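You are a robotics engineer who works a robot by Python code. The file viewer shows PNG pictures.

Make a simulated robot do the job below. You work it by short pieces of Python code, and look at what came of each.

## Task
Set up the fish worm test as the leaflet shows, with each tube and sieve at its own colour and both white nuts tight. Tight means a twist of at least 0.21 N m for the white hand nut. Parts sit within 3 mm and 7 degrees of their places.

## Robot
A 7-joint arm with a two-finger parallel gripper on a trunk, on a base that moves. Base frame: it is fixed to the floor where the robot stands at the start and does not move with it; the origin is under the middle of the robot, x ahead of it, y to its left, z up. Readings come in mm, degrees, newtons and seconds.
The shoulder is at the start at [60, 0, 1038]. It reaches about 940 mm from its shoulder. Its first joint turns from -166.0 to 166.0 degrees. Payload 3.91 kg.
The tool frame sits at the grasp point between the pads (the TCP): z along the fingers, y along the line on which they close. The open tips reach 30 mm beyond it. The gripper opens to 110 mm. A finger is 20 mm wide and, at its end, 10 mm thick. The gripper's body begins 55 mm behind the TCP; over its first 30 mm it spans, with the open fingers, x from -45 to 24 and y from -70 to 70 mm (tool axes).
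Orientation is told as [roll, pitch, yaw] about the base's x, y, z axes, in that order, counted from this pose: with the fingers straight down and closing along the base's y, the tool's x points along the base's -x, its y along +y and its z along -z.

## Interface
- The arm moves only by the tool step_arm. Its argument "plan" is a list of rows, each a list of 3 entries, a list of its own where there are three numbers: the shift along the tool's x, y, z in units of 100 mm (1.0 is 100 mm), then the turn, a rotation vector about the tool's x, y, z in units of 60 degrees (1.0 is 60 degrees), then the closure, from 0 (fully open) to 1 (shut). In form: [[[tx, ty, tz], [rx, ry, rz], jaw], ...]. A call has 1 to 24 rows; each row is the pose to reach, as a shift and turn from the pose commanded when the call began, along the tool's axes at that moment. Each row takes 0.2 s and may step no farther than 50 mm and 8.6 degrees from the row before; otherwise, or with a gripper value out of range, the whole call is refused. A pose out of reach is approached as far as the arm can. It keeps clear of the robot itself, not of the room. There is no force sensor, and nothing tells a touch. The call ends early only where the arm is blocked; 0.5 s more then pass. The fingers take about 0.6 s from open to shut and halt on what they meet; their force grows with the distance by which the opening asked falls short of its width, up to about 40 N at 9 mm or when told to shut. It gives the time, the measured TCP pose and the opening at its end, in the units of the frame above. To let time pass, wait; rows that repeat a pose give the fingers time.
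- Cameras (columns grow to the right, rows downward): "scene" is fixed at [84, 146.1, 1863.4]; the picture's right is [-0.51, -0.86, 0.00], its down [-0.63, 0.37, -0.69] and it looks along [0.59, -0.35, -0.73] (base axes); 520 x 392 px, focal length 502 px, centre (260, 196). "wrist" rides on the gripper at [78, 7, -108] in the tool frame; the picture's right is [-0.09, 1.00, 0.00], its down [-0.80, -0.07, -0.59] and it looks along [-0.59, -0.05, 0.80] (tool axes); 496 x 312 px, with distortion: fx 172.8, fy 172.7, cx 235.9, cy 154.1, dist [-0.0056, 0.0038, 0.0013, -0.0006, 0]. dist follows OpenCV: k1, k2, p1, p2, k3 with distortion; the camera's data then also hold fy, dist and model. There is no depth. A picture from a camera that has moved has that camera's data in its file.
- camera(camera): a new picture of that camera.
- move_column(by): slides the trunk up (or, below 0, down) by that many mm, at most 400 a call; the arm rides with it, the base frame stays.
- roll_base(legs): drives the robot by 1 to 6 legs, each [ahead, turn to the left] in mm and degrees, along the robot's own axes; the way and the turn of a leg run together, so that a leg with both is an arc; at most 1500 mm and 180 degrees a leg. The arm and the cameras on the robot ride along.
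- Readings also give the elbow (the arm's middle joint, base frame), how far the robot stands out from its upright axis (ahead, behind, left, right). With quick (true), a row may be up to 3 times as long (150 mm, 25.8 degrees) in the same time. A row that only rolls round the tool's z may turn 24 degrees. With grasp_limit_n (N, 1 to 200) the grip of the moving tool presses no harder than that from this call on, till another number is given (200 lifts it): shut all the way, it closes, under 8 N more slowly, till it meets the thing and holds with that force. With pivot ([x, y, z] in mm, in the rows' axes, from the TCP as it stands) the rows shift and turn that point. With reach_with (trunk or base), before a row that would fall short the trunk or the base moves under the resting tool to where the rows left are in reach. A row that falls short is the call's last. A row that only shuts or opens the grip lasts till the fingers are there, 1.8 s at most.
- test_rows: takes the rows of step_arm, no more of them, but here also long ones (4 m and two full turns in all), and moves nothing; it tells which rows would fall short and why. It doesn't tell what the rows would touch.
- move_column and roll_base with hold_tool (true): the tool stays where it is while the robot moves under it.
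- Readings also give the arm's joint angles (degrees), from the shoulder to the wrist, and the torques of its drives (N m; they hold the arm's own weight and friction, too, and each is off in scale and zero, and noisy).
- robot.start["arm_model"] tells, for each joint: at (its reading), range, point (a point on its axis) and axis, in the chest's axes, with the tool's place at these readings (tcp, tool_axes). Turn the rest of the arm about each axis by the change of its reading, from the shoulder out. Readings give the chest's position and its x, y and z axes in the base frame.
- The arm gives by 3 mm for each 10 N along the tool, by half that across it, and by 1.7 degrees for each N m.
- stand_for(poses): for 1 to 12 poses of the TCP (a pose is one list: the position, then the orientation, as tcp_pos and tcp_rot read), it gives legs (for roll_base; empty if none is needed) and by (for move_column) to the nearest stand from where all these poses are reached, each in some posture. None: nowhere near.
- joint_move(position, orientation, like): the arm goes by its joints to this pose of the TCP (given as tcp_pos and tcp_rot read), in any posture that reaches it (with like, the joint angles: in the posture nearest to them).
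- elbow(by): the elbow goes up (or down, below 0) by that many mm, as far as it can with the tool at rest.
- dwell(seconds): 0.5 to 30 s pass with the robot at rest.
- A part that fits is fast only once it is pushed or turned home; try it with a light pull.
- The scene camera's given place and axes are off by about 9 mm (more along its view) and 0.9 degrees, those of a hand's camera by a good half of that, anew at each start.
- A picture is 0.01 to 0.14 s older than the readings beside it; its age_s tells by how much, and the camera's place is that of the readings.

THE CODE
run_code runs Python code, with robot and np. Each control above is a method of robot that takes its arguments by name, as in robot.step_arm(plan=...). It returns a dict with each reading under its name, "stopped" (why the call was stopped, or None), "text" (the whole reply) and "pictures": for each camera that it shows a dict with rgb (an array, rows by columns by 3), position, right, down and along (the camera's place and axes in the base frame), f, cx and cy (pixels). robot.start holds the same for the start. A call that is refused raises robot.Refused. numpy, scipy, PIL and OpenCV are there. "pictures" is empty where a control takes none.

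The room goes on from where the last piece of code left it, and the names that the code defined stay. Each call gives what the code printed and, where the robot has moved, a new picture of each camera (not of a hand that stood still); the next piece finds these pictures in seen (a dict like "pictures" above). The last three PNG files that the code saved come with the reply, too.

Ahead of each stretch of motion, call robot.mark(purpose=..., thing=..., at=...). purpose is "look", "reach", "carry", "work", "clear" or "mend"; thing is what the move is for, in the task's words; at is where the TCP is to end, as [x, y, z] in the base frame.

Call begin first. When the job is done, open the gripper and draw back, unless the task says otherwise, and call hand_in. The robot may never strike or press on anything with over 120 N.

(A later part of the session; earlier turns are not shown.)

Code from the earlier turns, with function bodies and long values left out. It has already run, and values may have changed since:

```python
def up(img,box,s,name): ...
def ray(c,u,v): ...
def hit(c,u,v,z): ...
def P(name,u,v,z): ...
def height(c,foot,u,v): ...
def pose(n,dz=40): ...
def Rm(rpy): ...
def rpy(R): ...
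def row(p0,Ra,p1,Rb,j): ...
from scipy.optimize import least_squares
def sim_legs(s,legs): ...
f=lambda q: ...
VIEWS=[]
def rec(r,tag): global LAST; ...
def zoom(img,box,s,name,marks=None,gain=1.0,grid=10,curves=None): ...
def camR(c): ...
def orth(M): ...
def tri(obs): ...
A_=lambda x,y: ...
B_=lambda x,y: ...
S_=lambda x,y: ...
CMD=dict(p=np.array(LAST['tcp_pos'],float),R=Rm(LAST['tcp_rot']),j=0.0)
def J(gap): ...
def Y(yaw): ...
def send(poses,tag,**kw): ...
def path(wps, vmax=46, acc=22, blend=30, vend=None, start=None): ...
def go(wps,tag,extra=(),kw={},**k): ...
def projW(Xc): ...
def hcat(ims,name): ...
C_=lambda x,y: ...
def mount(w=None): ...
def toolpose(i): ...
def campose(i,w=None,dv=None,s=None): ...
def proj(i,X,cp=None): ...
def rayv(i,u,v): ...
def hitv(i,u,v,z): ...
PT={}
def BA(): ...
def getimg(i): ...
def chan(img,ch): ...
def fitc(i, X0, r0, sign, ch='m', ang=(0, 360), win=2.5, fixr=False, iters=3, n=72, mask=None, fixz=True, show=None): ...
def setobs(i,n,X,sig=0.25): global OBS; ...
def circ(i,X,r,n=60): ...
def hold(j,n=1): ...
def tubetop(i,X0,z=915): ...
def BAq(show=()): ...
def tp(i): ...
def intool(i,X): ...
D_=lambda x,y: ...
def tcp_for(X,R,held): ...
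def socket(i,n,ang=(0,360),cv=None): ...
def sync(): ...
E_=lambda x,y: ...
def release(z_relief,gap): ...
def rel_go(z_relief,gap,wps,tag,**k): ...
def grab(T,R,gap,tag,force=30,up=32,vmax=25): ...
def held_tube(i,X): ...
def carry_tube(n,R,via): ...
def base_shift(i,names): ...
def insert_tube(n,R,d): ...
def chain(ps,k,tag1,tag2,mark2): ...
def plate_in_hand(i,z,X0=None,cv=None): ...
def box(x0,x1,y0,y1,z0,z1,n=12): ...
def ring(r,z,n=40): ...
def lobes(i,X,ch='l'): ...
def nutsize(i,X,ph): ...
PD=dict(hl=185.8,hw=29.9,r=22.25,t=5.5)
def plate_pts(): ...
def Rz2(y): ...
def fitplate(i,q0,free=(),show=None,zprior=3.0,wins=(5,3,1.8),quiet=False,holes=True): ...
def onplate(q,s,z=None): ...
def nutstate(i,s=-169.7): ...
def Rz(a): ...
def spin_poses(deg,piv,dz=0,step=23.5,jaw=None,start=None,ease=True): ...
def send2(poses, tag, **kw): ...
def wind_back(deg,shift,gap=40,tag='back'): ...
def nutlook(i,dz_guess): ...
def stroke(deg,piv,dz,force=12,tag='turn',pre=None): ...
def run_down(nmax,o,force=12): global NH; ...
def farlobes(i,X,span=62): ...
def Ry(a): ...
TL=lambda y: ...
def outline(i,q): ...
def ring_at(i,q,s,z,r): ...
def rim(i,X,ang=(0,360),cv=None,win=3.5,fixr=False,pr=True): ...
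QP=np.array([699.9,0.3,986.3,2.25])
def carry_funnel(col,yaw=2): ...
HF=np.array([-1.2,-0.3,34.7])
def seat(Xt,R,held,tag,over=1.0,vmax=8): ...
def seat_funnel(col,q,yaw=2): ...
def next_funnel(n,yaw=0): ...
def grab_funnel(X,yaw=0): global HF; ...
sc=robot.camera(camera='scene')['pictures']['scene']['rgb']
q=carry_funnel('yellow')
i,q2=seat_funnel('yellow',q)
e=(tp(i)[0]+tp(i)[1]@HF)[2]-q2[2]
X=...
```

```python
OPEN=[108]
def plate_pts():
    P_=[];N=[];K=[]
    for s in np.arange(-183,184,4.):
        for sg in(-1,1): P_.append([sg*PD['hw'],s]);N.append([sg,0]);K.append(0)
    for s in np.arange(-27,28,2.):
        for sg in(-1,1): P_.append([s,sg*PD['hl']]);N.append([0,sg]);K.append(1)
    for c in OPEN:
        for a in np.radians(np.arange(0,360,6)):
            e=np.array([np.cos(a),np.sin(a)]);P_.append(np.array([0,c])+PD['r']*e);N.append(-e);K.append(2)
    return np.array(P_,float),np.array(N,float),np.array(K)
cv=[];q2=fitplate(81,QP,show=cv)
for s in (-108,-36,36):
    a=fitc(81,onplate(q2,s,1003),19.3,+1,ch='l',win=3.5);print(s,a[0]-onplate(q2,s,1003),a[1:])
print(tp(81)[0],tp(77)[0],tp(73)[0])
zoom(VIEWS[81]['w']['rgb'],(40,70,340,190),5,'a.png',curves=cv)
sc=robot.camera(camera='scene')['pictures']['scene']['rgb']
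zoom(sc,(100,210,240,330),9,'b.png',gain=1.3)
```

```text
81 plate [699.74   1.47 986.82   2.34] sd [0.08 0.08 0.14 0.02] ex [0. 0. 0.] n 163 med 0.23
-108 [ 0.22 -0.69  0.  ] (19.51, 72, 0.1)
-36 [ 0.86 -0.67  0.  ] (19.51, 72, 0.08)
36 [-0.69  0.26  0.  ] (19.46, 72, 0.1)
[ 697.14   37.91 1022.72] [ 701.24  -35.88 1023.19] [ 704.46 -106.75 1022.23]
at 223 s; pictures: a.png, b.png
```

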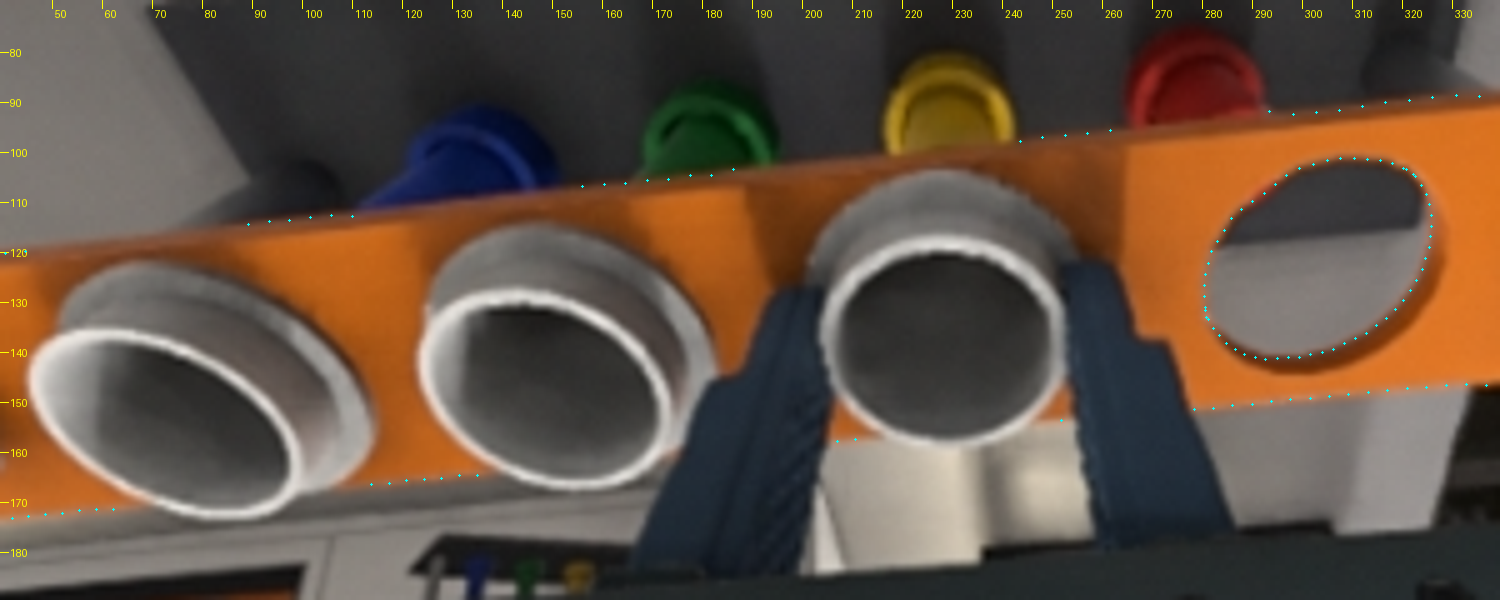

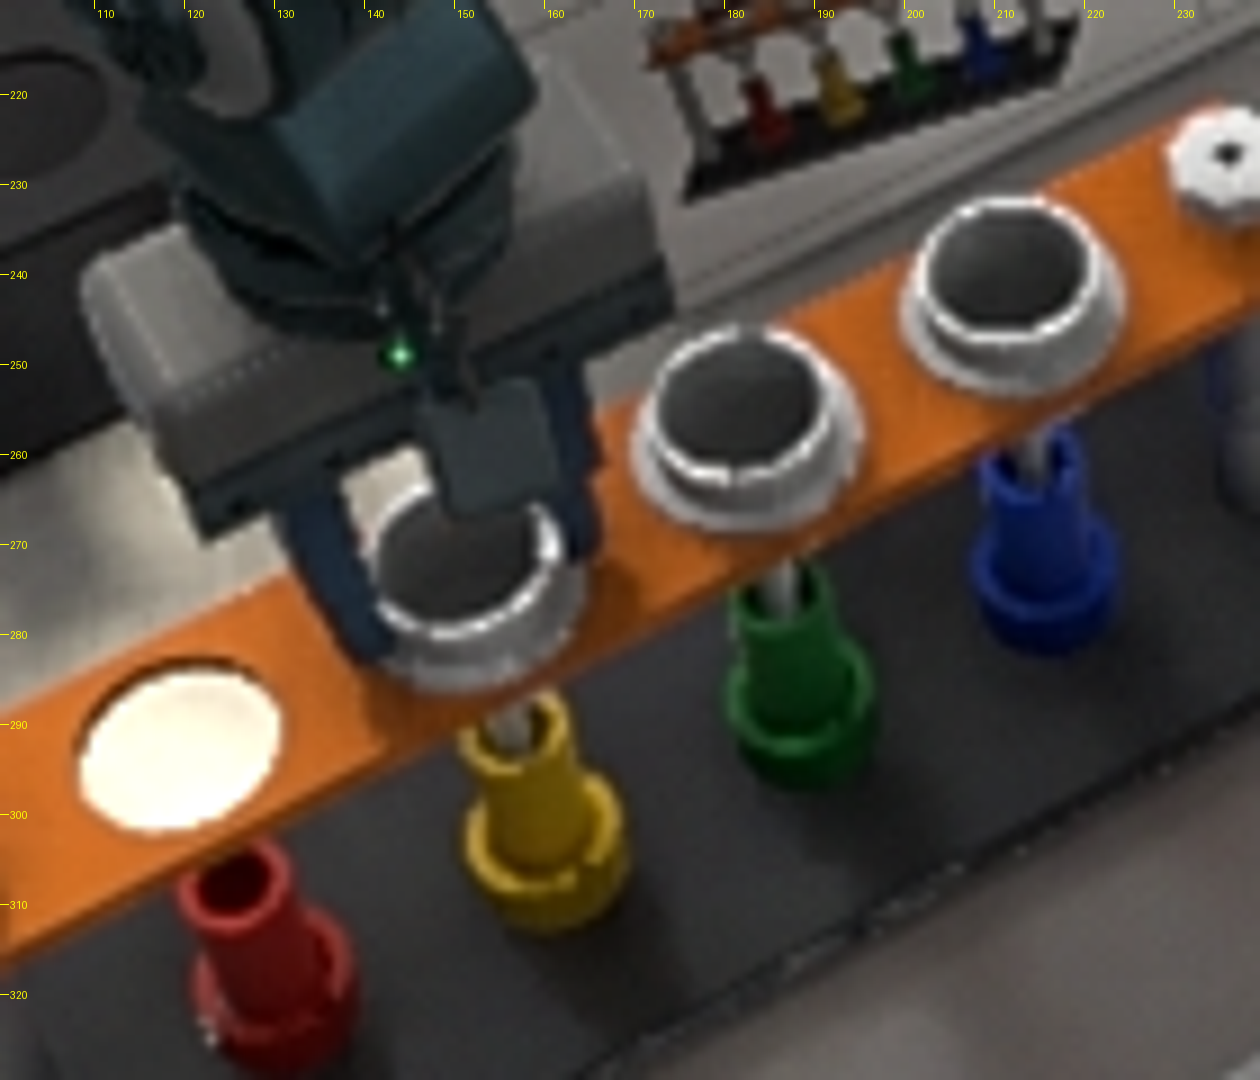

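```python
OPEN=[]
X=next_funnel('f2')
t=robot.test_rows(plan=[row(CMD['p'],CMD['R'],[X[0],X[1],z],Y(0),CMD['j']) for z in (973,1030,1091)]);print(t['text'])
```

```text
82 hover f2 t 226.4 [1012.1, 154.6, 1004.3] [0.2, 0.2, 0.2] gap 57.0 stop None
   err [-4.06  0.2  -0.7 ] rot [0.2 0.2 0.2] tq [-1.05, -39.77, -2.2, -7.17, -0.06, -0.05, -0.03] q [-34.1, 61.8, -23.6, 50.1, 22.1, 71.6, 18.8] trunk [-582.0, 28.0]
(array([1014.96,  156.05,  952.62]), 19.35, 72, 0.08)
(array([1014.96,  156.05,  952.62]), 19.35, 72, 0.08)
[0.74 0.9  0.  ]
every row is in reach
at 226 s; pictures: scene, wrist
```

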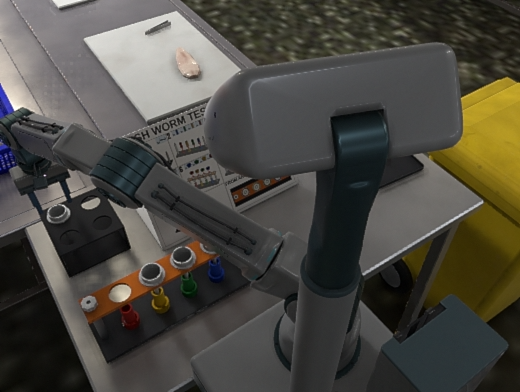

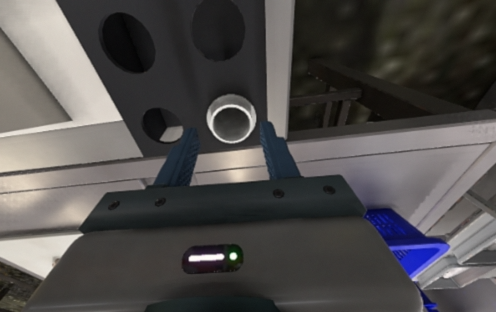

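```python
grab_funnel(X);HF[2]+=1.0
q=carry_funnel('red')
i=len(VIEWS)-1
for s in (-108,-36,36):
    a=fitc(i,onplate(q,s,q[2]+16.3),19.3,+1,ch='l',win=3.5);print(s,a[0]-onplate(q,s,q[2]+16.3),a[1:])
```

```text
83 grasp funnel t 229.1 [1016.1, 154.0, 974.0] [-0.1, -0.2, -0.3] gap 43.3 stop None
   err [ 1.14 -2.05  1.  ] rot [-0.1 -0.2 -0.3] tq [-0.68, -38.74, -2.02, -7.69, -0.09, 0.04, 0.09] q [-33.9, 64.4, -23.2, 49.8, 22.1, 69.1, 19.1] trunk [-582.0, 28.0]
(array([1014.28,  154.44,  952.62]), 19.35, 72, 0.09)
in hand [ 2.56 -0.19 21.44]
15 every row is in reach
84 hover red t 232.5 [699.3, 108.1, 1047.6] [0.1, 0.1, 1.9] gap 43.3 stop None
   err [ 0.99 -0.4  -2.74] rot [ 0.1  0.1 -0.1] tq [-1.05, -20.77, -0.93, -5.96, -0.05, -0.06, 0.04] q [-62.6, 18.5, -25.7, 121.7, 12.0, 42.2, 30.8] trunk [-582.0, 28.0]
84 plate [702.34   2.8  984.1    2.35] sd [0.23 0.23 0.49 0.04] ex [0. 0. 0.] n 75 med 0.2
hole [697.91 110.71 984.1 ] funnel [ 697.09  107.59 1010.8 ] [0.06 0.09 1.94]
-108 [ 0.11 -1.32  0.  ] (19.54, 54, 0.67)
-36 [ 0.9  -5.93  0.  ] (19.82, 72, 0.09)
36 [-0.71 -3.48  0.  ] (19.87, 72, 0.08)
at 232 s; pictures: scene, wrist, a.png
```

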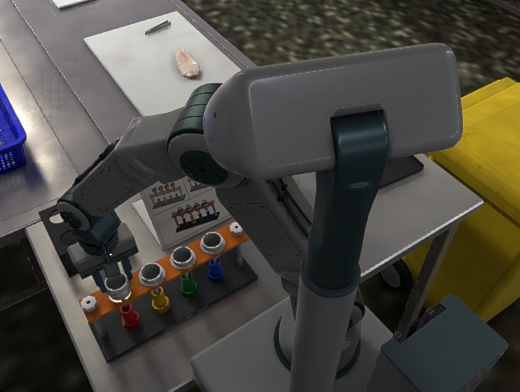

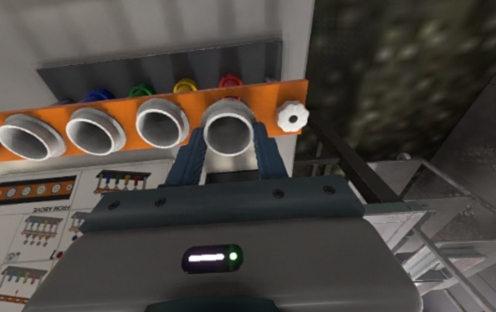

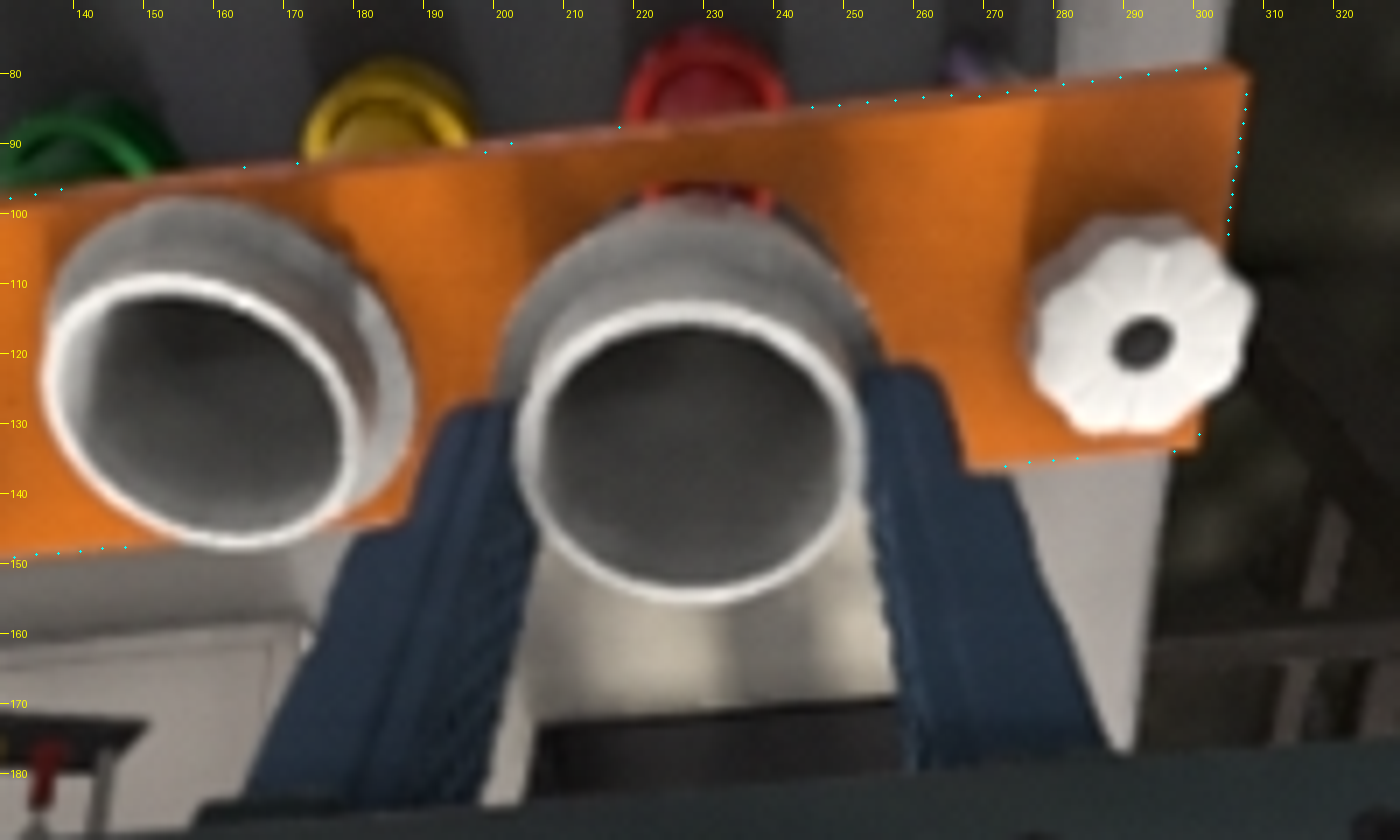

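```python
LM={'fb':([0.2,-108.6,16.2],19.4,1,'l'),'fg':([0.8,-36.6,16.2],19.4,1,'l'),'fy':([-0.6,36.2,16.2],19.4,1,'l'),'nL':([0.3,169.5,17.5],4.2,1,'l'),'nR':([0,-169.9,17.5],4.2,1,'l')}
def lmw(q,P_): return np.array([*(q[:2]+Rz2(q[3])@np.array(P_[:2])),q[2]+P_[2]])
def locate(i,names,q0=None,zs=1.5,pr=True):
    q0=QP if q0 is None else q0;ob=[]
    for n in names:
        P_,r_,sg,ch=LM[n];X=lmw(q0,P_);uv=proj(i,X)[0]
        if not(12<uv[0]<484 and 8<uv[1]<175): continue
        a=fitc(i,X,r_,sg,ch=ch,win=4 if r_>10 else 3,n=72 if r_>10 else 36,iters=4)
        if a[3]<0.25 and abs(a[1]-r_)<0.8: ob.append((n,proj(i,a[0])[0]))
        else: print('drop',n,a)
    f=lambda q:np.r_[np.concatenate([(proj(i,lmw(q,LM[n][0]))[0]-u)/0.35 for n,u in ob]),(q[2]-q0[2])/zs,(q[3]-q0[3])/0.15]
    s=least_squares(f,q0)
    if pr: print('located',s.x,[n for n,u in ob],s.fun[:-2]*.35)
    return s.x
QP=np.array([700,0.8,986.8,2.3])
locate(81,LM);q=locate(84,LM)
p_,Rt=tp(84);print(onplate(q,108),p_+Rt@HF)
```

```text
located [699.97   1.26 986.56   2.25] ['fb', 'fg', 'fy', 'nL'] [ 0.11 -0.11  0.04 -0.04 -0.28  0.22  0.14 -0.07]
located [700.86   0.55 987.32   2.24] ['fb', 'fg', 'fy', 'nL'] [ 0.03 -0.12  0.06  0.04 -0.1   0.26  0.02 -0.19]
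[696.63 108.47 987.32] [ 697.09  107.59 1010.8 ]
at 232 s; pictures: none, as the robot has not moved
```

```python
i=seat(onplate(q,108),Y(2),HF,'seat funnel',over=1.5)
q2=locate(i,LM)
a=fitc(i,onplate(q2,108,q2[2]+16.2),19.4,+1,ch='l',win=3.5);print(a[0]-onplate(q2,108,q2[2]+16.2),a[1:],tp(i)[0][2]-q2[2]-HF[2])
# parts on the tray, from the earlier close views
print(PT['sg'],PT['sr'])
TR={}
for n,(u,v,z) in {'sy':(940,385,878),'sb':(1078,354,878),'l1':(998,377,857),'l2':(1056,420,857),'l3':(1000,440,857),'l4':(1141,469,857)}.items():
    TR[n]=hitv('S',u/3,v/3,z);print(n,TR[n])
zoom(VIEWS[20]['w']['rgb'],(0,0,260,190),6,'a.png',gain=0.9,marks=[proj(20,X)[0]-.5 for X in TR.values()])
zoom(VIEWS[21]['w']['rgb'],(0,0,260,195),6,'b.png',gain=0.9)
```

```text
85 seat funnel t 233.8 [697.4, 108.9, 1024.6] [0.1, 0.0, 1.9] gap 43.3 stop None
   err [-1.88  0.15  1.74] rot [ 0.1  0.  -0.1] tq [-0.86, -20.57, -1.17, -5.25, -0.01, -0.01, -0.03] q [-63.5, 21.3, -26.7, 122.7, 15.2, 39.0, 28.2] trunk [-582.0, 28.0]
located [699.83  -0.02 986.61   2.22] ['fg', 'fy', 'nL'] [ 0.1  -0.07 -0.14  0.26  0.04 -0.18]
[0.03 0.72 0.  ] (19.48, 72, 0.09) 1.1892918444625735
[ 830.88 -631.53  878.04] [ 891.75 -761.49  878.09]
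sy [1014.12 -607.85  878.  ]
sb [ 979.67 -758.92  878.  ]
l1 [1012.83 -683.05  857.  ]
l2 [ 927.29 -691.72  857.  ]
l3 [ 932.75 -625.1   857.  ]
l4 [ 826.09 -716.75  857.  ]
at 234 s; pictures: scene, wrist, a.png, b.png
```

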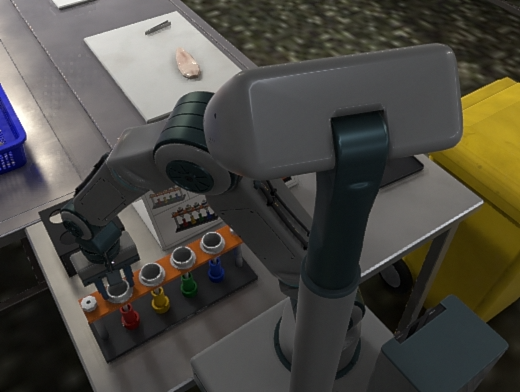

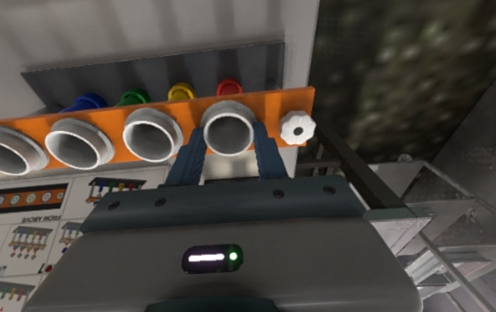

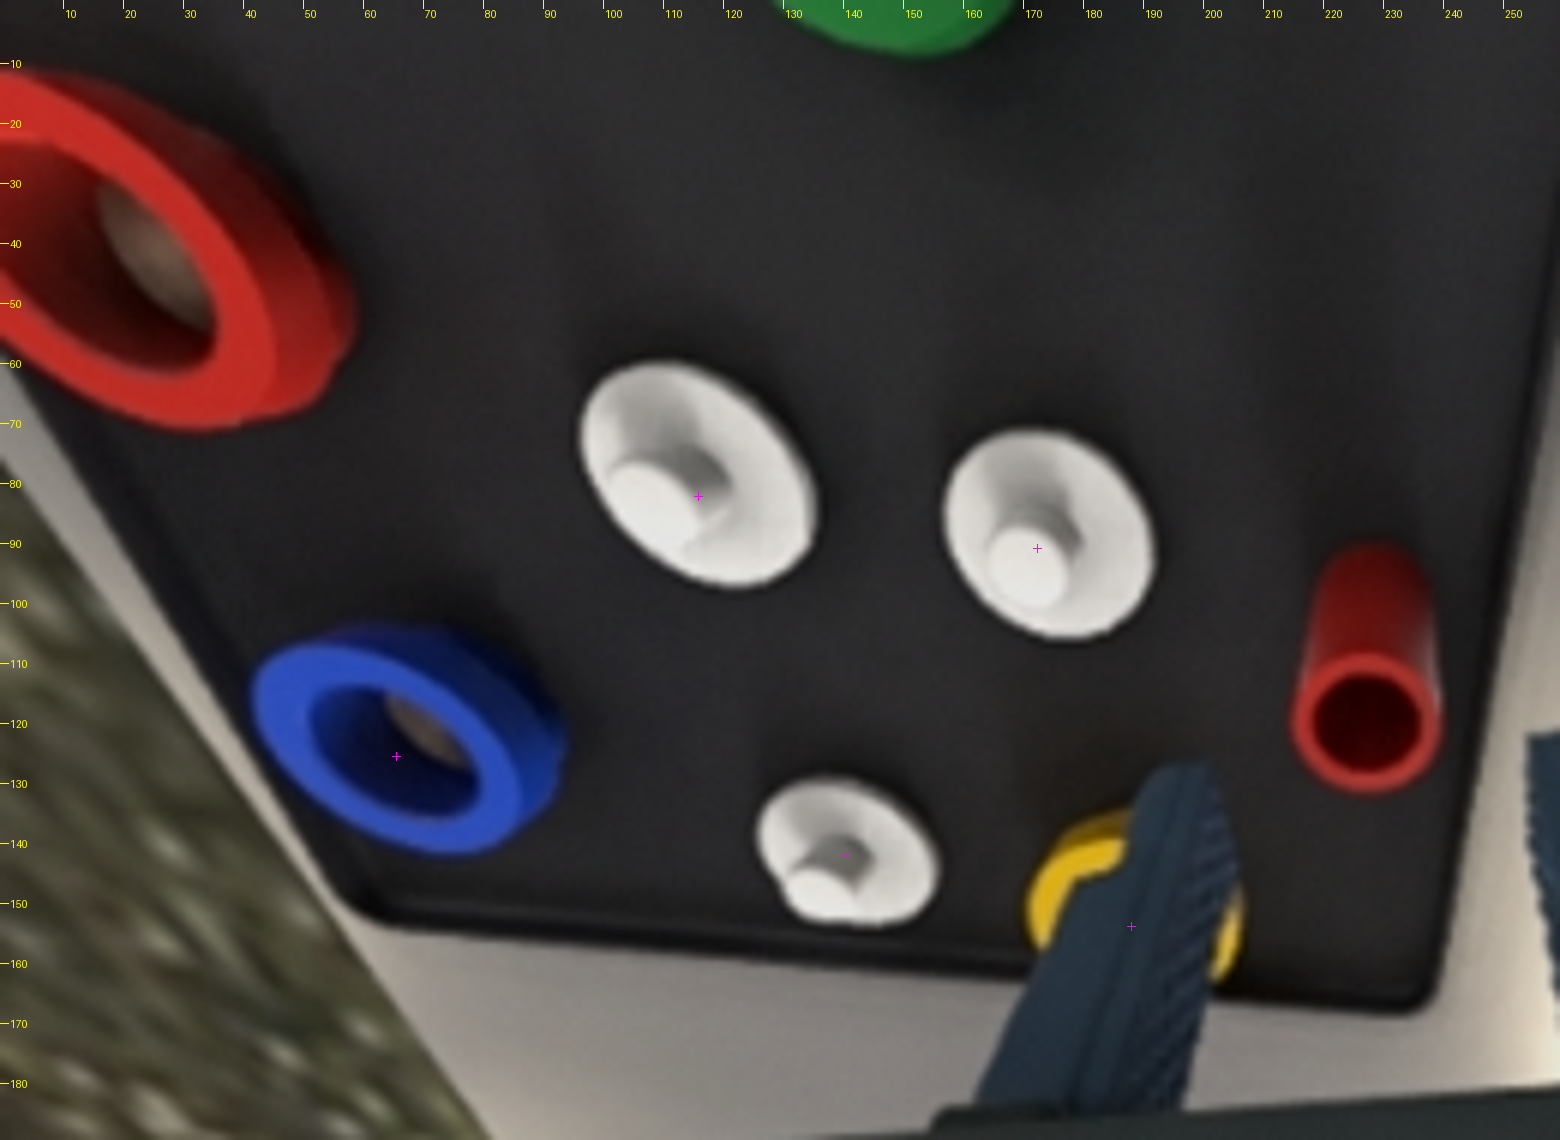

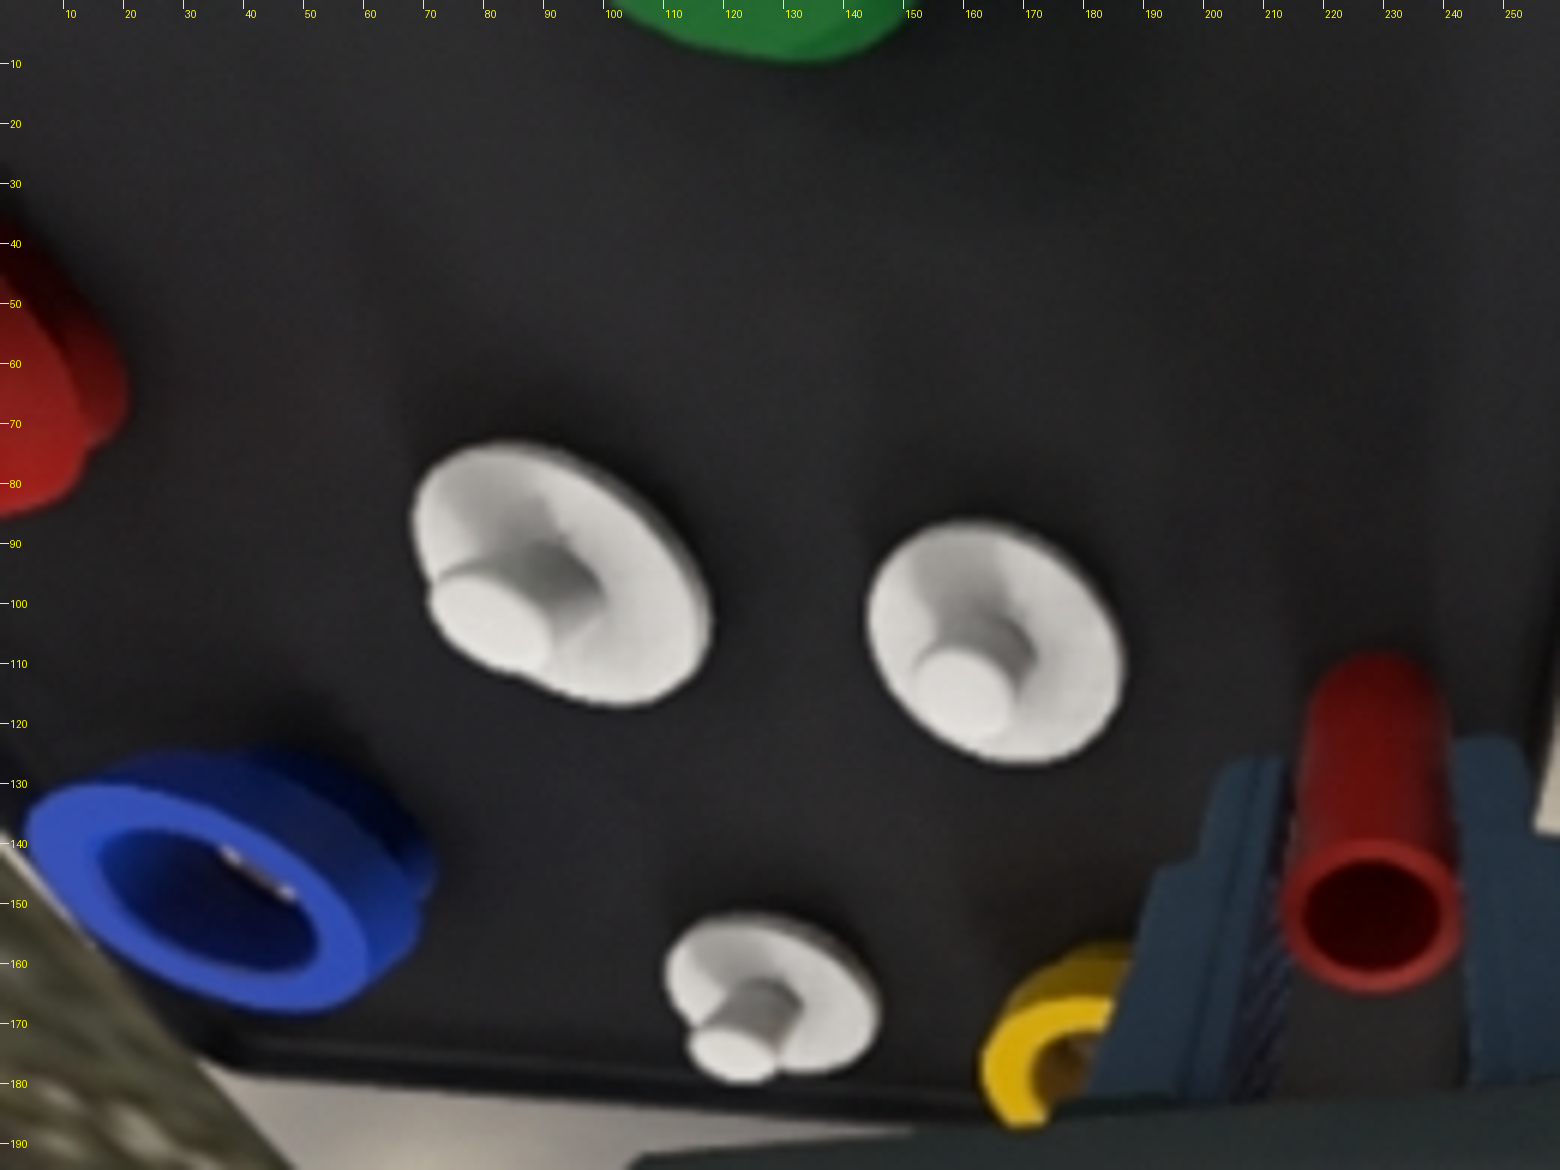

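```python
def multi(n,views,r_,sg,ch,X0,win=4,ang=(0,360)):
    ob=[]
    for k in views:
        X=np.array(X0,float);uv=proj(k,X)[0]
        if k!='S' and not(15<uv[0]<480 and 10<uv[1]<172): continue
        a=fitc(k,X,r_,sg,ch=ch,win=win,iters=4,ang=ang)
        if a[3]<0.35: ob.append((k,proj(k,a[0])[0],a[1]))
    X,res=tri([rayv(k,*u) for k,u,_ in ob]);print(n,X,[(k,r_) for k,_,r_ in ob],res);return X
TR['sg']=PT['sg'].copy();TR['sr']=PT['sr'].copy()
TR['sb']=multi('sb',['S',16,17,20,21,32],15.4,1,'b',TR['sb'])
print(fitc(20,TR['sb'],24,-1,ch='b'),fitc(16,TR['sg'],24,-1,ch='g'),fitc(17,TR['sg'],24,-1,ch='g'))
for n in('l2','l3','l4'):
    multi(n+' disc',['S',2,3,4,5,6,16,17,20,21],22,-1,'l',TR[n]+[-2,0,0])
for n,p20,p21 in(('l2',(651,505),(489,625)),('l3',(1028,567),(965,693)),('l1',(818,894),(733,1053))):
    print(n,'knob',tri([rayv(20,p20[0]/6,p20[1]/6),rayv(21,p21[0]/6,p21[1]/6)]),[hitv(21,p21[0]/6,p21[1]/6,z)[:2] for z in (870,874,878)])
a=zoom(VIEWS[49]['w']['rgb'],(330,0,496,240),4,None,gain=1.2);b=zoom(VIEWS[33]['w']['rgb'],(260,100,460,280),5,None,gain=1.2);hcat([a,b],'a.png')
```

```text
sb [ 979.34 -759.07  877.83] [('S', 14.27), (16, 15.3), (20, 15.46), (21, 15.35)] [0.5, 0.4, 0.1, 0.5]
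(array([ 979.72, -759.89,  877.83]), 24.35, 72, 0.09) (array([ 830.86, -631.88,  878.04]), 24.17, 72, 0.09) (array([ 831.12, -631.88,  878.04]), 24.23, 72, 0.07)
l2 disc [ 922.27 -686.65  863.64] [('S', 21.16), (16, 20.75), (17, 20.9), (20, 20.81), (21, 20.69)] [0.5, 0.1, 0.4, 0.2, 0.3]
l3 disc [ 927.5  -618.99  865.27] [('S', 21.18), (16, 23.21), (20, 20.83), (21, 20.78)] [0.7, 1.3, 0.9, 0.5]
l4 disc [ 822.72 -711.83  863.19] [(2, 21.03), (3, 20.83), (4, 20.75), (5, 20.82), (6, 20.79), (16, 20.62), (17, 20.72)] [0.1, 0.1, 0.2, 0.1, 0.1, 0.1, 0.2]
l2 knob (array([ 923.28, -688.04,  877.52]), [0.2, 0.2]) [array([ 926.46, -694.76]), array([ 924.7 , -691.24]), array([ 922.95, -687.72])]
l3 knob (array([ 931.3 , -622.38,  872.9 ]), [0.2, 0.2]) [array([ 932.59, -623.79]), array([ 930.67, -622.09]), array([ 928.76, -620.39])]
l1 knob (array([1012.43, -682.19,  874.33]), [0.1, 0.1]) [array([1016.78, -685.86]), array([1012.71, -682.57]), array([1008.64, -679.28])]
at 234 s; pictures: a.png
```

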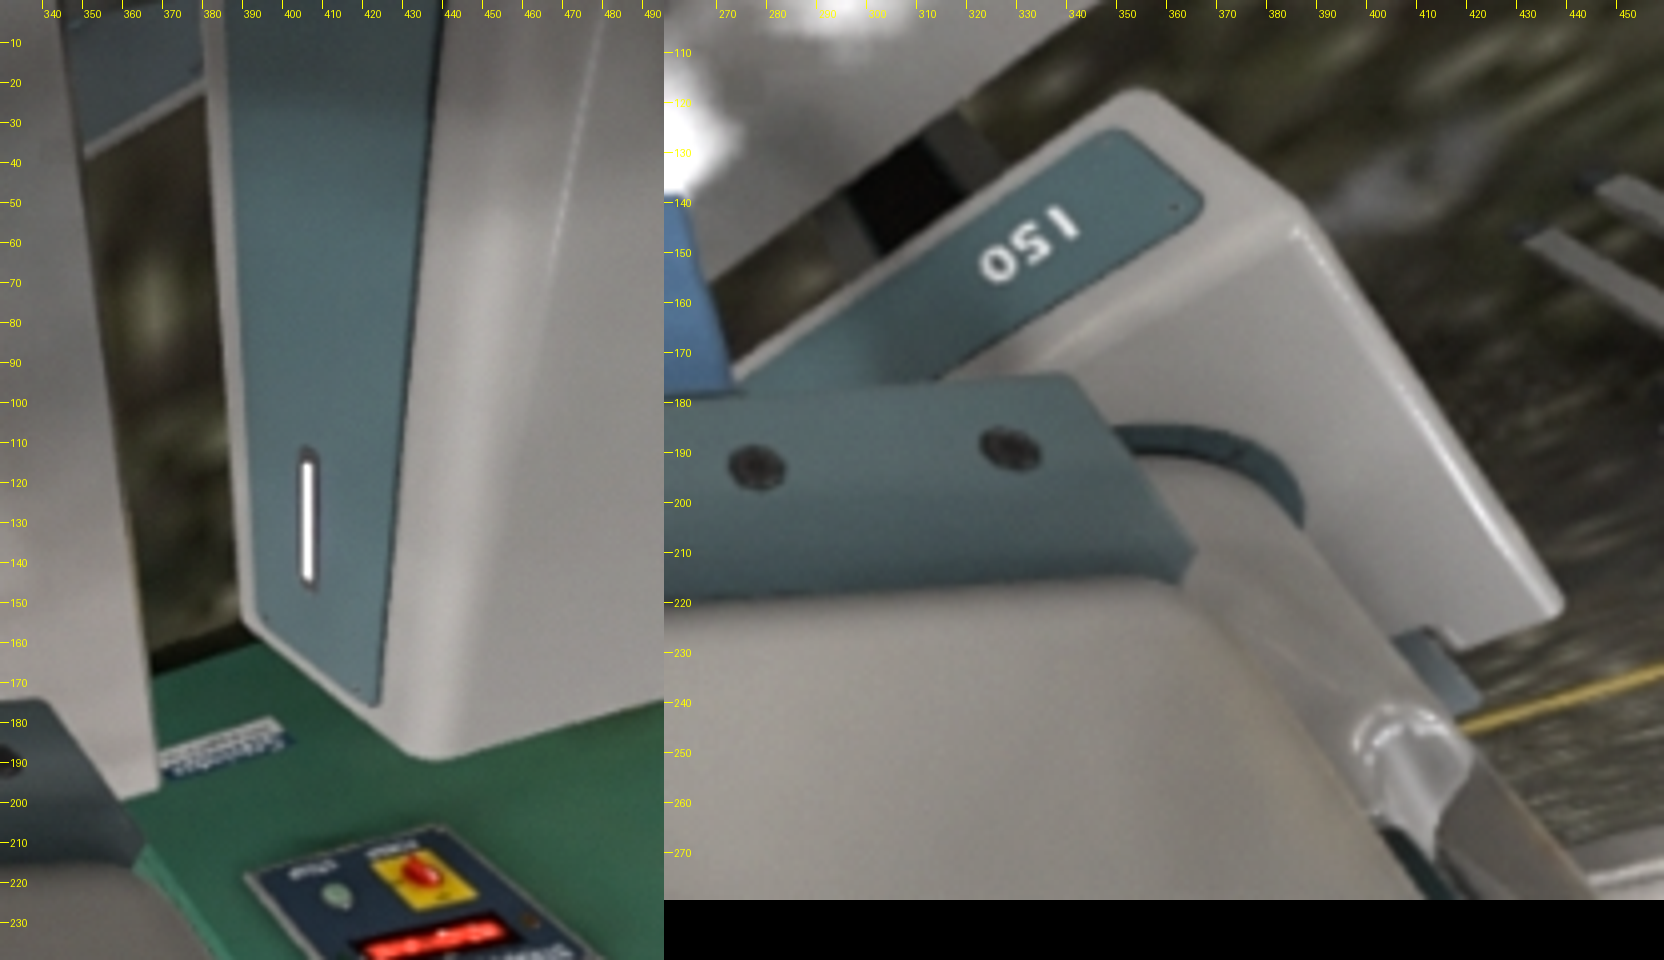

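```python
c=hitv(33,387,143,975);o_,d_=rayv(33,354.6,117.6);t_=np.dot(c[:2]-o_[:2],d_[:2])/np.dot(d_[:2],d_[:2]);print(c,o_+t_*d_,hitv(33,439,221,975))
c=hitv(49,330+437/4,758/4,975);o_,d_=rayv(49,330+243/4,622/4);t_=np.dot(c[:2]-o_[:2],d_[:2])/np.dot(d_[:2],d_[:2]);print(c,o_+t_*d_)
print('table edge',hitv(49,351,20,849),hitv(49,370,197,849),hitv('S',1449/3,606/3,849))
def rep(legs):
    tr=sim_legs((347,-178,3.6),legs);x,y,h=tr[-1];hh=np.radians(tr[:,2])
    mx=max((tr[:,0]+a*np.cos(hh)-b*np.sin(hh)).max() for a,b in((165,145),(165,-145)))
    sh=np.array([x+60*np.cos(np.radians(h)),y+60*np.sin(np.radians(h))])
    print(legs,'end',tr[-1],'shelf max x',round(mx),'shoulder',sh,{n:round(np.linalg.norm(np.array(P_)-sh)) for n,P_ in dict(sb=(979,-759),l1=(1008,-679),red=(697,108),blue=(705,-108),sg=(831,-632)).items()})
rep([[0,-70],[170,0]]);rep([[-70,-75],[220,20]]);rep([[-60,-80],[230,25]]);rep([[-50,-80],[210,30]])
```

```text
[ 522.27 -292.09  975.  ] [ 522.41 -292.63  893.16] [ 242.81 -309.54  975.  ]
[499.    44.86 975.  ] [503.06  47.18 892.43]
table edge [ 525.2  -177.26  849.  ] [517.85 223.16 849.  ] [ 546.05 -840.15  849.  ]
[[0, -70], [170, 0]] end [ 415.06 -333.78  -66.4 ] shelf max x 614 shoulder [ 439.08 -388.76] {'sb': 655, 'l1': 639, 'red': 560, 'blue': 387, 'sg': 461}
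[[-70, -75], [220, 20]] end [ 397.73 -333.86  -51.4 ] shelf max x 614 shoulder [ 435.16 -380.75] {'sb': 662, 'l1': 646, 'red': 554, 'blue': 384, 'sg': 469}
[[-60, -80], [230, 25]] end [ 402.91 -350.13  -51.4 ] shelf max x 619 shoulder [ 440.35 -397.02] {'sb': 649, 'l1': 634, 'red': 566, 'blue': 392, 'sg': 456}
[[-50, -80], [210, 30]] end [ 409.32 -332.96  -46.4 ] shelf max x 628 shoulder [ 450.7  -376.41] {'sb': 652, 'l1': 634, 'red': 543, 'blue': 370, 'sg': 458}
at 234 s; pictures: none, as the robot has not moved
```

```python
rep([[-50,-80],[205,35]])
robot.mark(purpose='clear',thing='funnel',at=[650,70,1085])
p0=CMD['p']+[0,0,-1.0]
st=(p0,CMD['R'],J(57))
ps=[(p0,CMD['R'],1.0),(p0,CMD['R'],1.0),st]+path([(p0+[0,0,45],),([650,70,1085],Y(15),J(64))],start=st,blend=20)
r=send(ps,'off red funnel');i=len(VIEWS)-1
q=locate(i,LM)
a=fitc(i,onplate(q,108,q[2]+16.2),19.4,+1,ch='l',win=3.5);print(a[0]-onplate(q,108,q[2]+16.2),a[1:])
```

```text
[[-50, -80], [205, 35]] end [ 414.19 -323.5   -41.4 ] shelf max x 634 shoulder [ 459.2  -363.18] {'sb': 653, 'l1': 633, 'red': 528, 'blue': 354, 'sg': 459}
86 off red funnel t 236.0 [648.6, 69.3, 1085.5] [-0.3, -0.4, 15.1] gap 63.3 stop None
   err [-1.4 -0.7  0.5] rot [-0.19 -0.46  0.1 ] tq [-0.91, -12.7, -0.2, -6.77, -0.07, 0.06, 0.06] q [-68.1, 5.5, -27.3, 130.4, 3.0, 44.5, 27.4] trunk [-582.0, 28.0]
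located [700.39  -0.13 987.38   2.23] ['fb', 'fg', 'fy', 'nL', 'nR'] [-0.26 -0.03 -0.22  0.05 -0.38  0.17  0.38 -0.03  0.47 -0.17]
[-0.58  0.3   0.  ] (19.05, 68, 0.12)
at 236 s; pictures: scene, wrist
```

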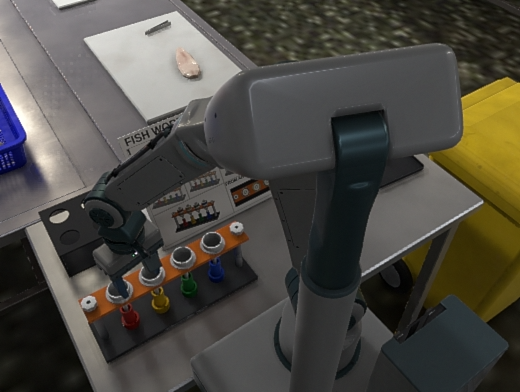

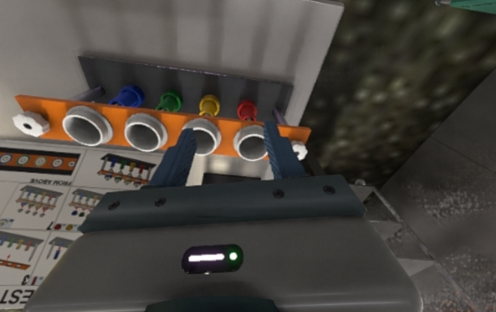

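```python
LM['fr']=([-0.3,108.4,16.2],19.4,1,'l')
robot.mark(purpose='reach',thing='sieves on the tray',at=[800,-370,1085])
r=robot.roll_base(legs=[[-50,-80],[195,35]]);rec(r,'standC');print(r['text'])
i=len(VIEWS)-1
zoom(VIEWS[i]['w']['rgb'],(0,0,496,312),3,'a.png',gain=1.2,grid=0,marks=[proj(i,X)[0]-.5 for X in list(TR.values())+[lmw(QP,v[0]) for v in LM.values()]])
```

```text
87 standC t 241.5 [794.3, -358.8, 1085.3] [-0.1, -0.3, -31.2] gap 63.3 stop None
clock: 241.5
tcp_pos: [794.3, -358.8, 1085.3]
tcp_rot: [-0.1, -0.3, -31.2]
finger_gap: 63.3
joint angles: [-67.9, 5.7, -27.2, 130.2, 3.4, 44.6, 26.7]
joint torques: [-0.67, -14.23, -0.36, -6.23, -0.1, -0.07, 0.07]
elbow: [520.2, -337.6, 1511.4]
trunk travel left (down, up): [-582.0, 28.0]
robot x, y, heading: [407.8, -309.3, -42.4]
stands out: [376.0, 254.0, 290.0, 258.0]
chest position: [405.3, -312.6, 1137.5]
chest axes: [[0.7352, -0.6779, 0.0004], [0.6779, 0.7352, -0.0001], [-0.0002, 0.0003, 1.0]]
at 242 s; pictures: scene, wrist, a.png
```

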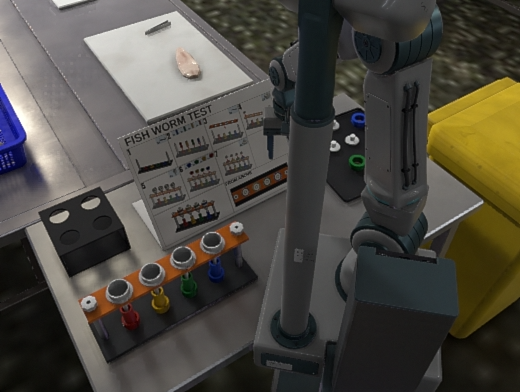

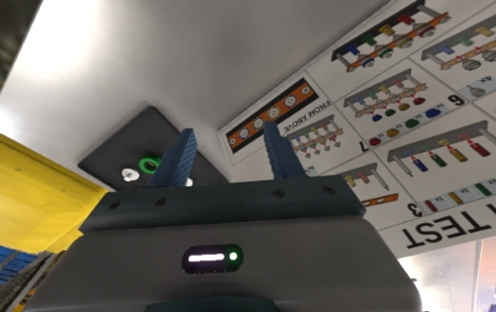

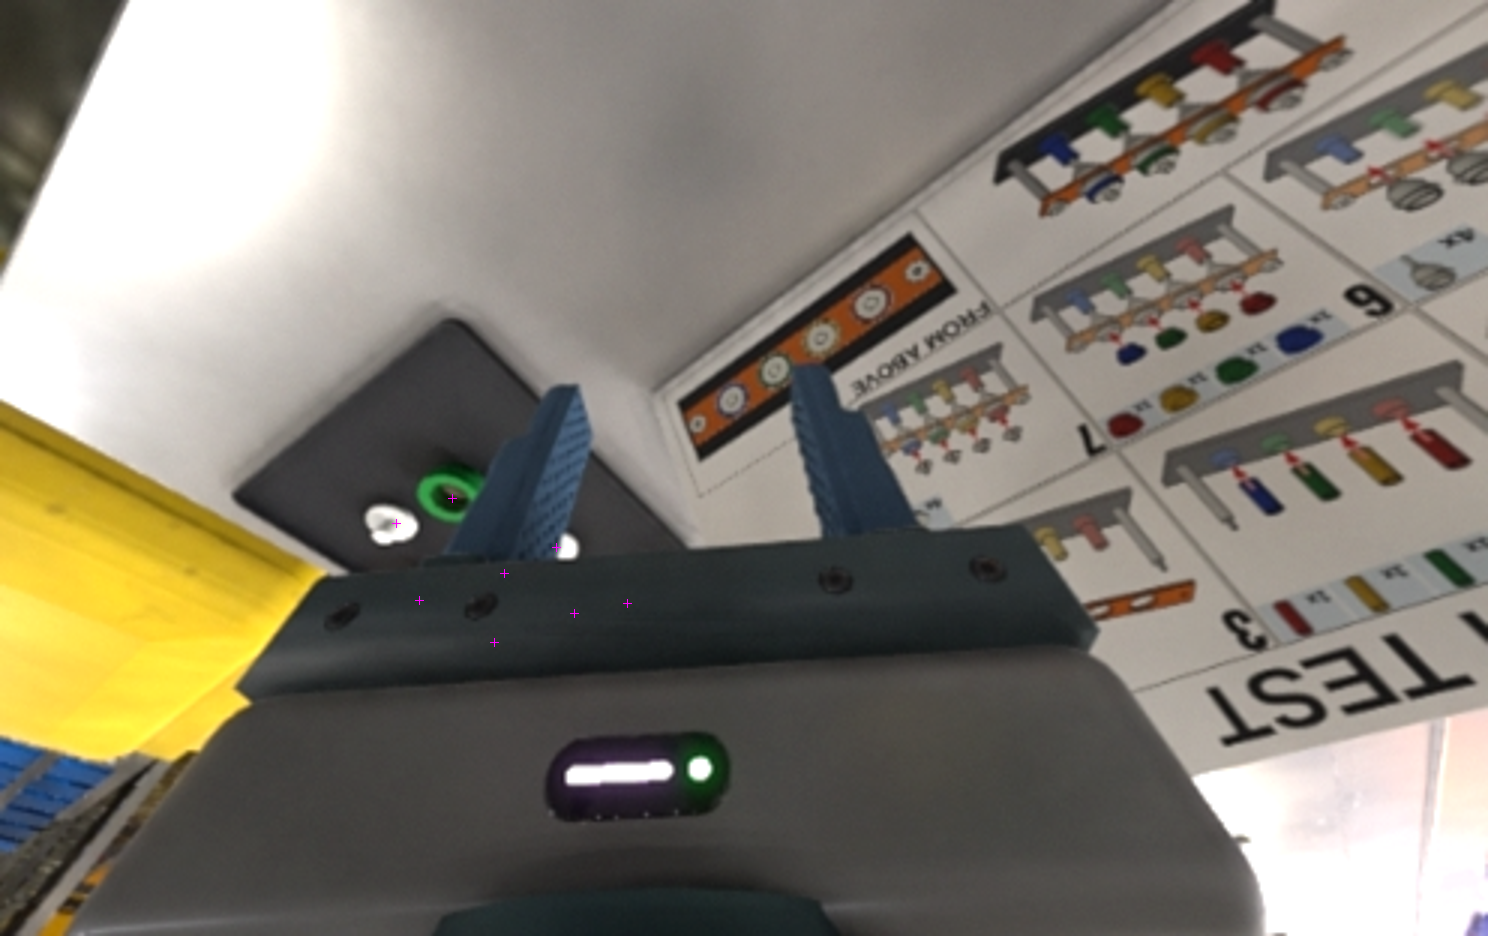

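```python
sync();CMD['j']=J(64)
def sieve_top(i,X,ch,cv=None,ang=(0,360),win=5):
    a=fitc(i,X,15.4,+1,ch=ch,win=win,iters=4,show=cv,ang=ang);b=fitc(i,a[0],24.2,-1,ch=ch,win=2,show=cv,ang=ang);print(a,b);return (a[0]+b[0])/2
T=np.array([*TR['sg'][:2],935]);R=Y(-10)
robot.mark(purpose='reach',thing='green sieve',at=[float(T[0]),float(T[1]),898])
r=go([([815,-560,1010],Y(-15)),(T,R)],'hover sg',blend=50,vend=8)
i=len(VIEWS)-1;cv=[]
X=sieve_top(i,TR['sg'],'g',cv);print(X-TR['sg'])
zoom(VIEWS[i]['w']['rgb'],(120,70,320,190),7,'a.png',curves=cv)
```

```text
88 hover sg t 243.9 [831.3, -631.3, 933.7] [0.2, 0.1, -9.9] gap 63.3 stop None
   err [ 0.42  0.23 -1.3 ] rot [0.21 0.06 0.1 ] tq [-0.89, -27.63, -1.49, -4.76, -0.02, -0.03, 0.04] q [-21.8, 38.6, -19.4, 111.7, 22.2, 33.6, -45.2] trunk [-582.0, 28.0]
(array([ 830.67, -631.44,  878.04]), 15.58, 72, 0.16) (array([ 830.57, -631.5 ,  878.04]), 24.1, 72, 0.1)
[-0.26  0.06  0.  ]
at 244 s; pictures: scene, wrist, a.png
```

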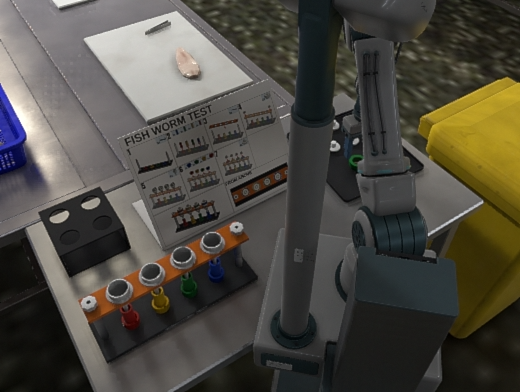

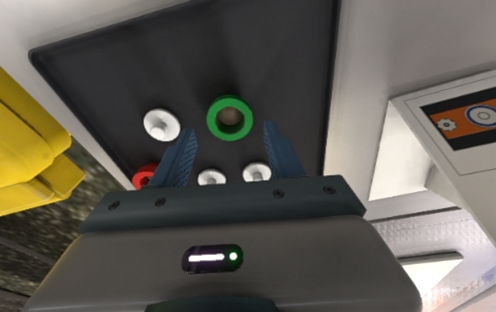

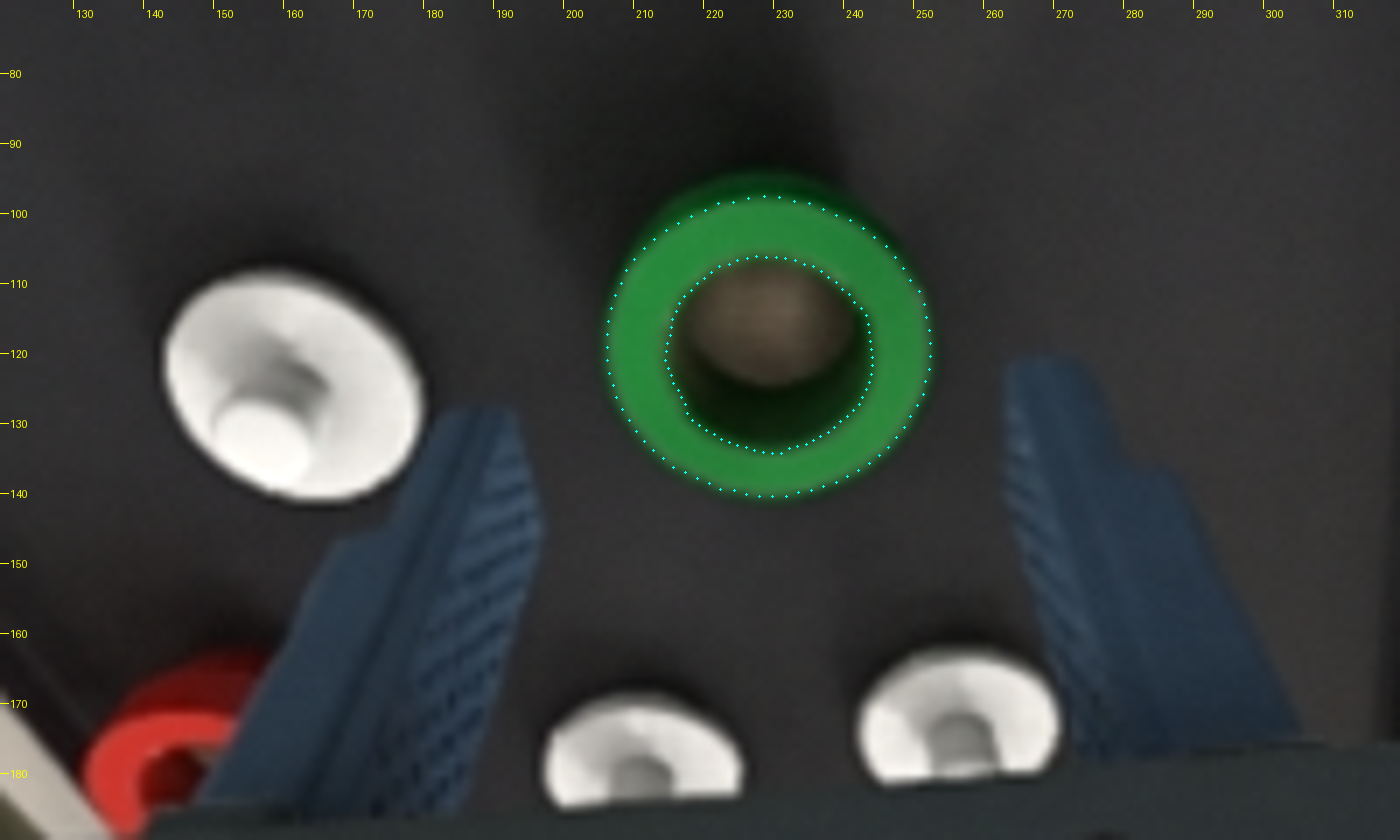

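```python
CH={'green':'g','blue':'b','yellow':'r','red':'r'}
FN={'green':'fg','blue':'fb','yellow':'fy','red':'fr'}
def grab_sieve(X,col,yaw):
    global HS
    r=grab([X[0],X[1],898],Y(yaw),62,'grasp sieve',force=20,up=20,vmax=16)
    i=len(VIEWS)-1;Xh=sieve_top(i,X,CH[col],win=3.5);HS=intool(i,Xh);print('in hand',HS)
    assert 45<r['finger_gap']<50 and not r['stopped']
    return i,Xh
def carry_to(Xt,held,thing,tag,via=None,yaw=2,zc=1080,lift=40):
    sync();p_=CMD['p'].copy();R=Y(yaw);T=tcp_for(Xt,R,held)
    robot.mark(purpose='carry',thing=thing,at=T.tolist())
    w=[(p_+[0,0,lift],)]+(via or [])+[([775,-330,zc],Y(yaw-5)),([T[0]+30,T[1]-25,max(zc,T[2]+18)],R),(T,R)]
    ps=path(w,blend=35,acc=18,vend=7)
    t=robot.test_rows(plan=[row(CMD['p'],CMD['R'],*q) for q in ps[:24]]);print(len(ps),t['text'])
    assert 'every row' in t['text']
    while len(ps)>24: send(ps[:24],tag+' part');ps=ps[24:]
    send(ps,tag);return len(VIEWS)-1
i,Xh=grab_sieve(X,'green',-10)
for z in (864,866,868): print(z,fitc(i,[*Xh[:2],z],24.2,-1,ch='G',ang=(120,220),fixr=True,win=2)[0]-Xh)
i=carry_to(lmw(QP,LM['fg'][0])+[0,0,26+12],HS,'green sieve','hover fg')
q=locate(i,['fb','fy','fr','nL','nR']);p_,Rt=tp(i)
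print(lmw(q,LM['fg'][0]),p_+Rt@(HS+[0,0,26]))
zoom(VIEWS[i]['w']['rgb'],(130,70,330,190),7,'a.png',curves=[circ(i,lmw(q,LM[n][0]),19.4) for n in('fb','fg','fy')])
sc=robot.camera(camera='scene')['pictures']['scene']['rgb']
zoom(sc,(130,190,250,300),9,'b.png',gain=1.3)
```

```text
89 grasp sieve t 245.7 [830.3, -629.9, 898.6] [-0.1, -0.5, -9.9] gap 46.9 stop None
   err [-0.32  1.57  0.6 ] rot [-0.18 -0.48  0.1 ] tq [-0.52, -28.46, -1.56, -4.48, -0.08, 0.01, 0.06] q [-19.9, 42.2, -16.6, 112.3, 24.0, 28.5, -46.5] trunk [-582.0, 28.0]
(array([ 831.37, -630.63,  878.04]), 15.79, 72, 0.27) (array([ 831.27, -630.63,  878.04]), 24.14, 69, 0.09)
in hand [-0.34 -0.33 20.93]
864 [  0.83  -0.33 -14.04]
866 [  0.11  -0.02 -12.04]
868 [ -0.62   0.29 -10.04]
18 every row is in reach
90 hover fg t 249.7 [703.8, -36.0, 1063.7] [-0.1, 0.0, 1.7] gap 47.2 stop None
   err [ 1.88 -0.58  1.77] rot [-0.1 -0.  -0.3] tq [-0.57, -20.19, 0.26, -6.22, 0.01, -0.05, -0.03] q [-95.3, 15.2, -1.4, 120.6, 0.5, 44.3, 49.1] trunk [-582.0, 28.0]
located [700.62   0.15 987.38   2.2 ] ['fb', 'fy', 'fr', 'nL', 'nR'] [-0.19 -0.01 -0.41  0.26 -0.2   0.15  0.4  -0.18  0.39 -0.24]
[ 702.83  -36.39 1003.58] [ 704.6   -36.37 1017.23]
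at 250 s; pictures: scene, wrist, a.png, b.png
```

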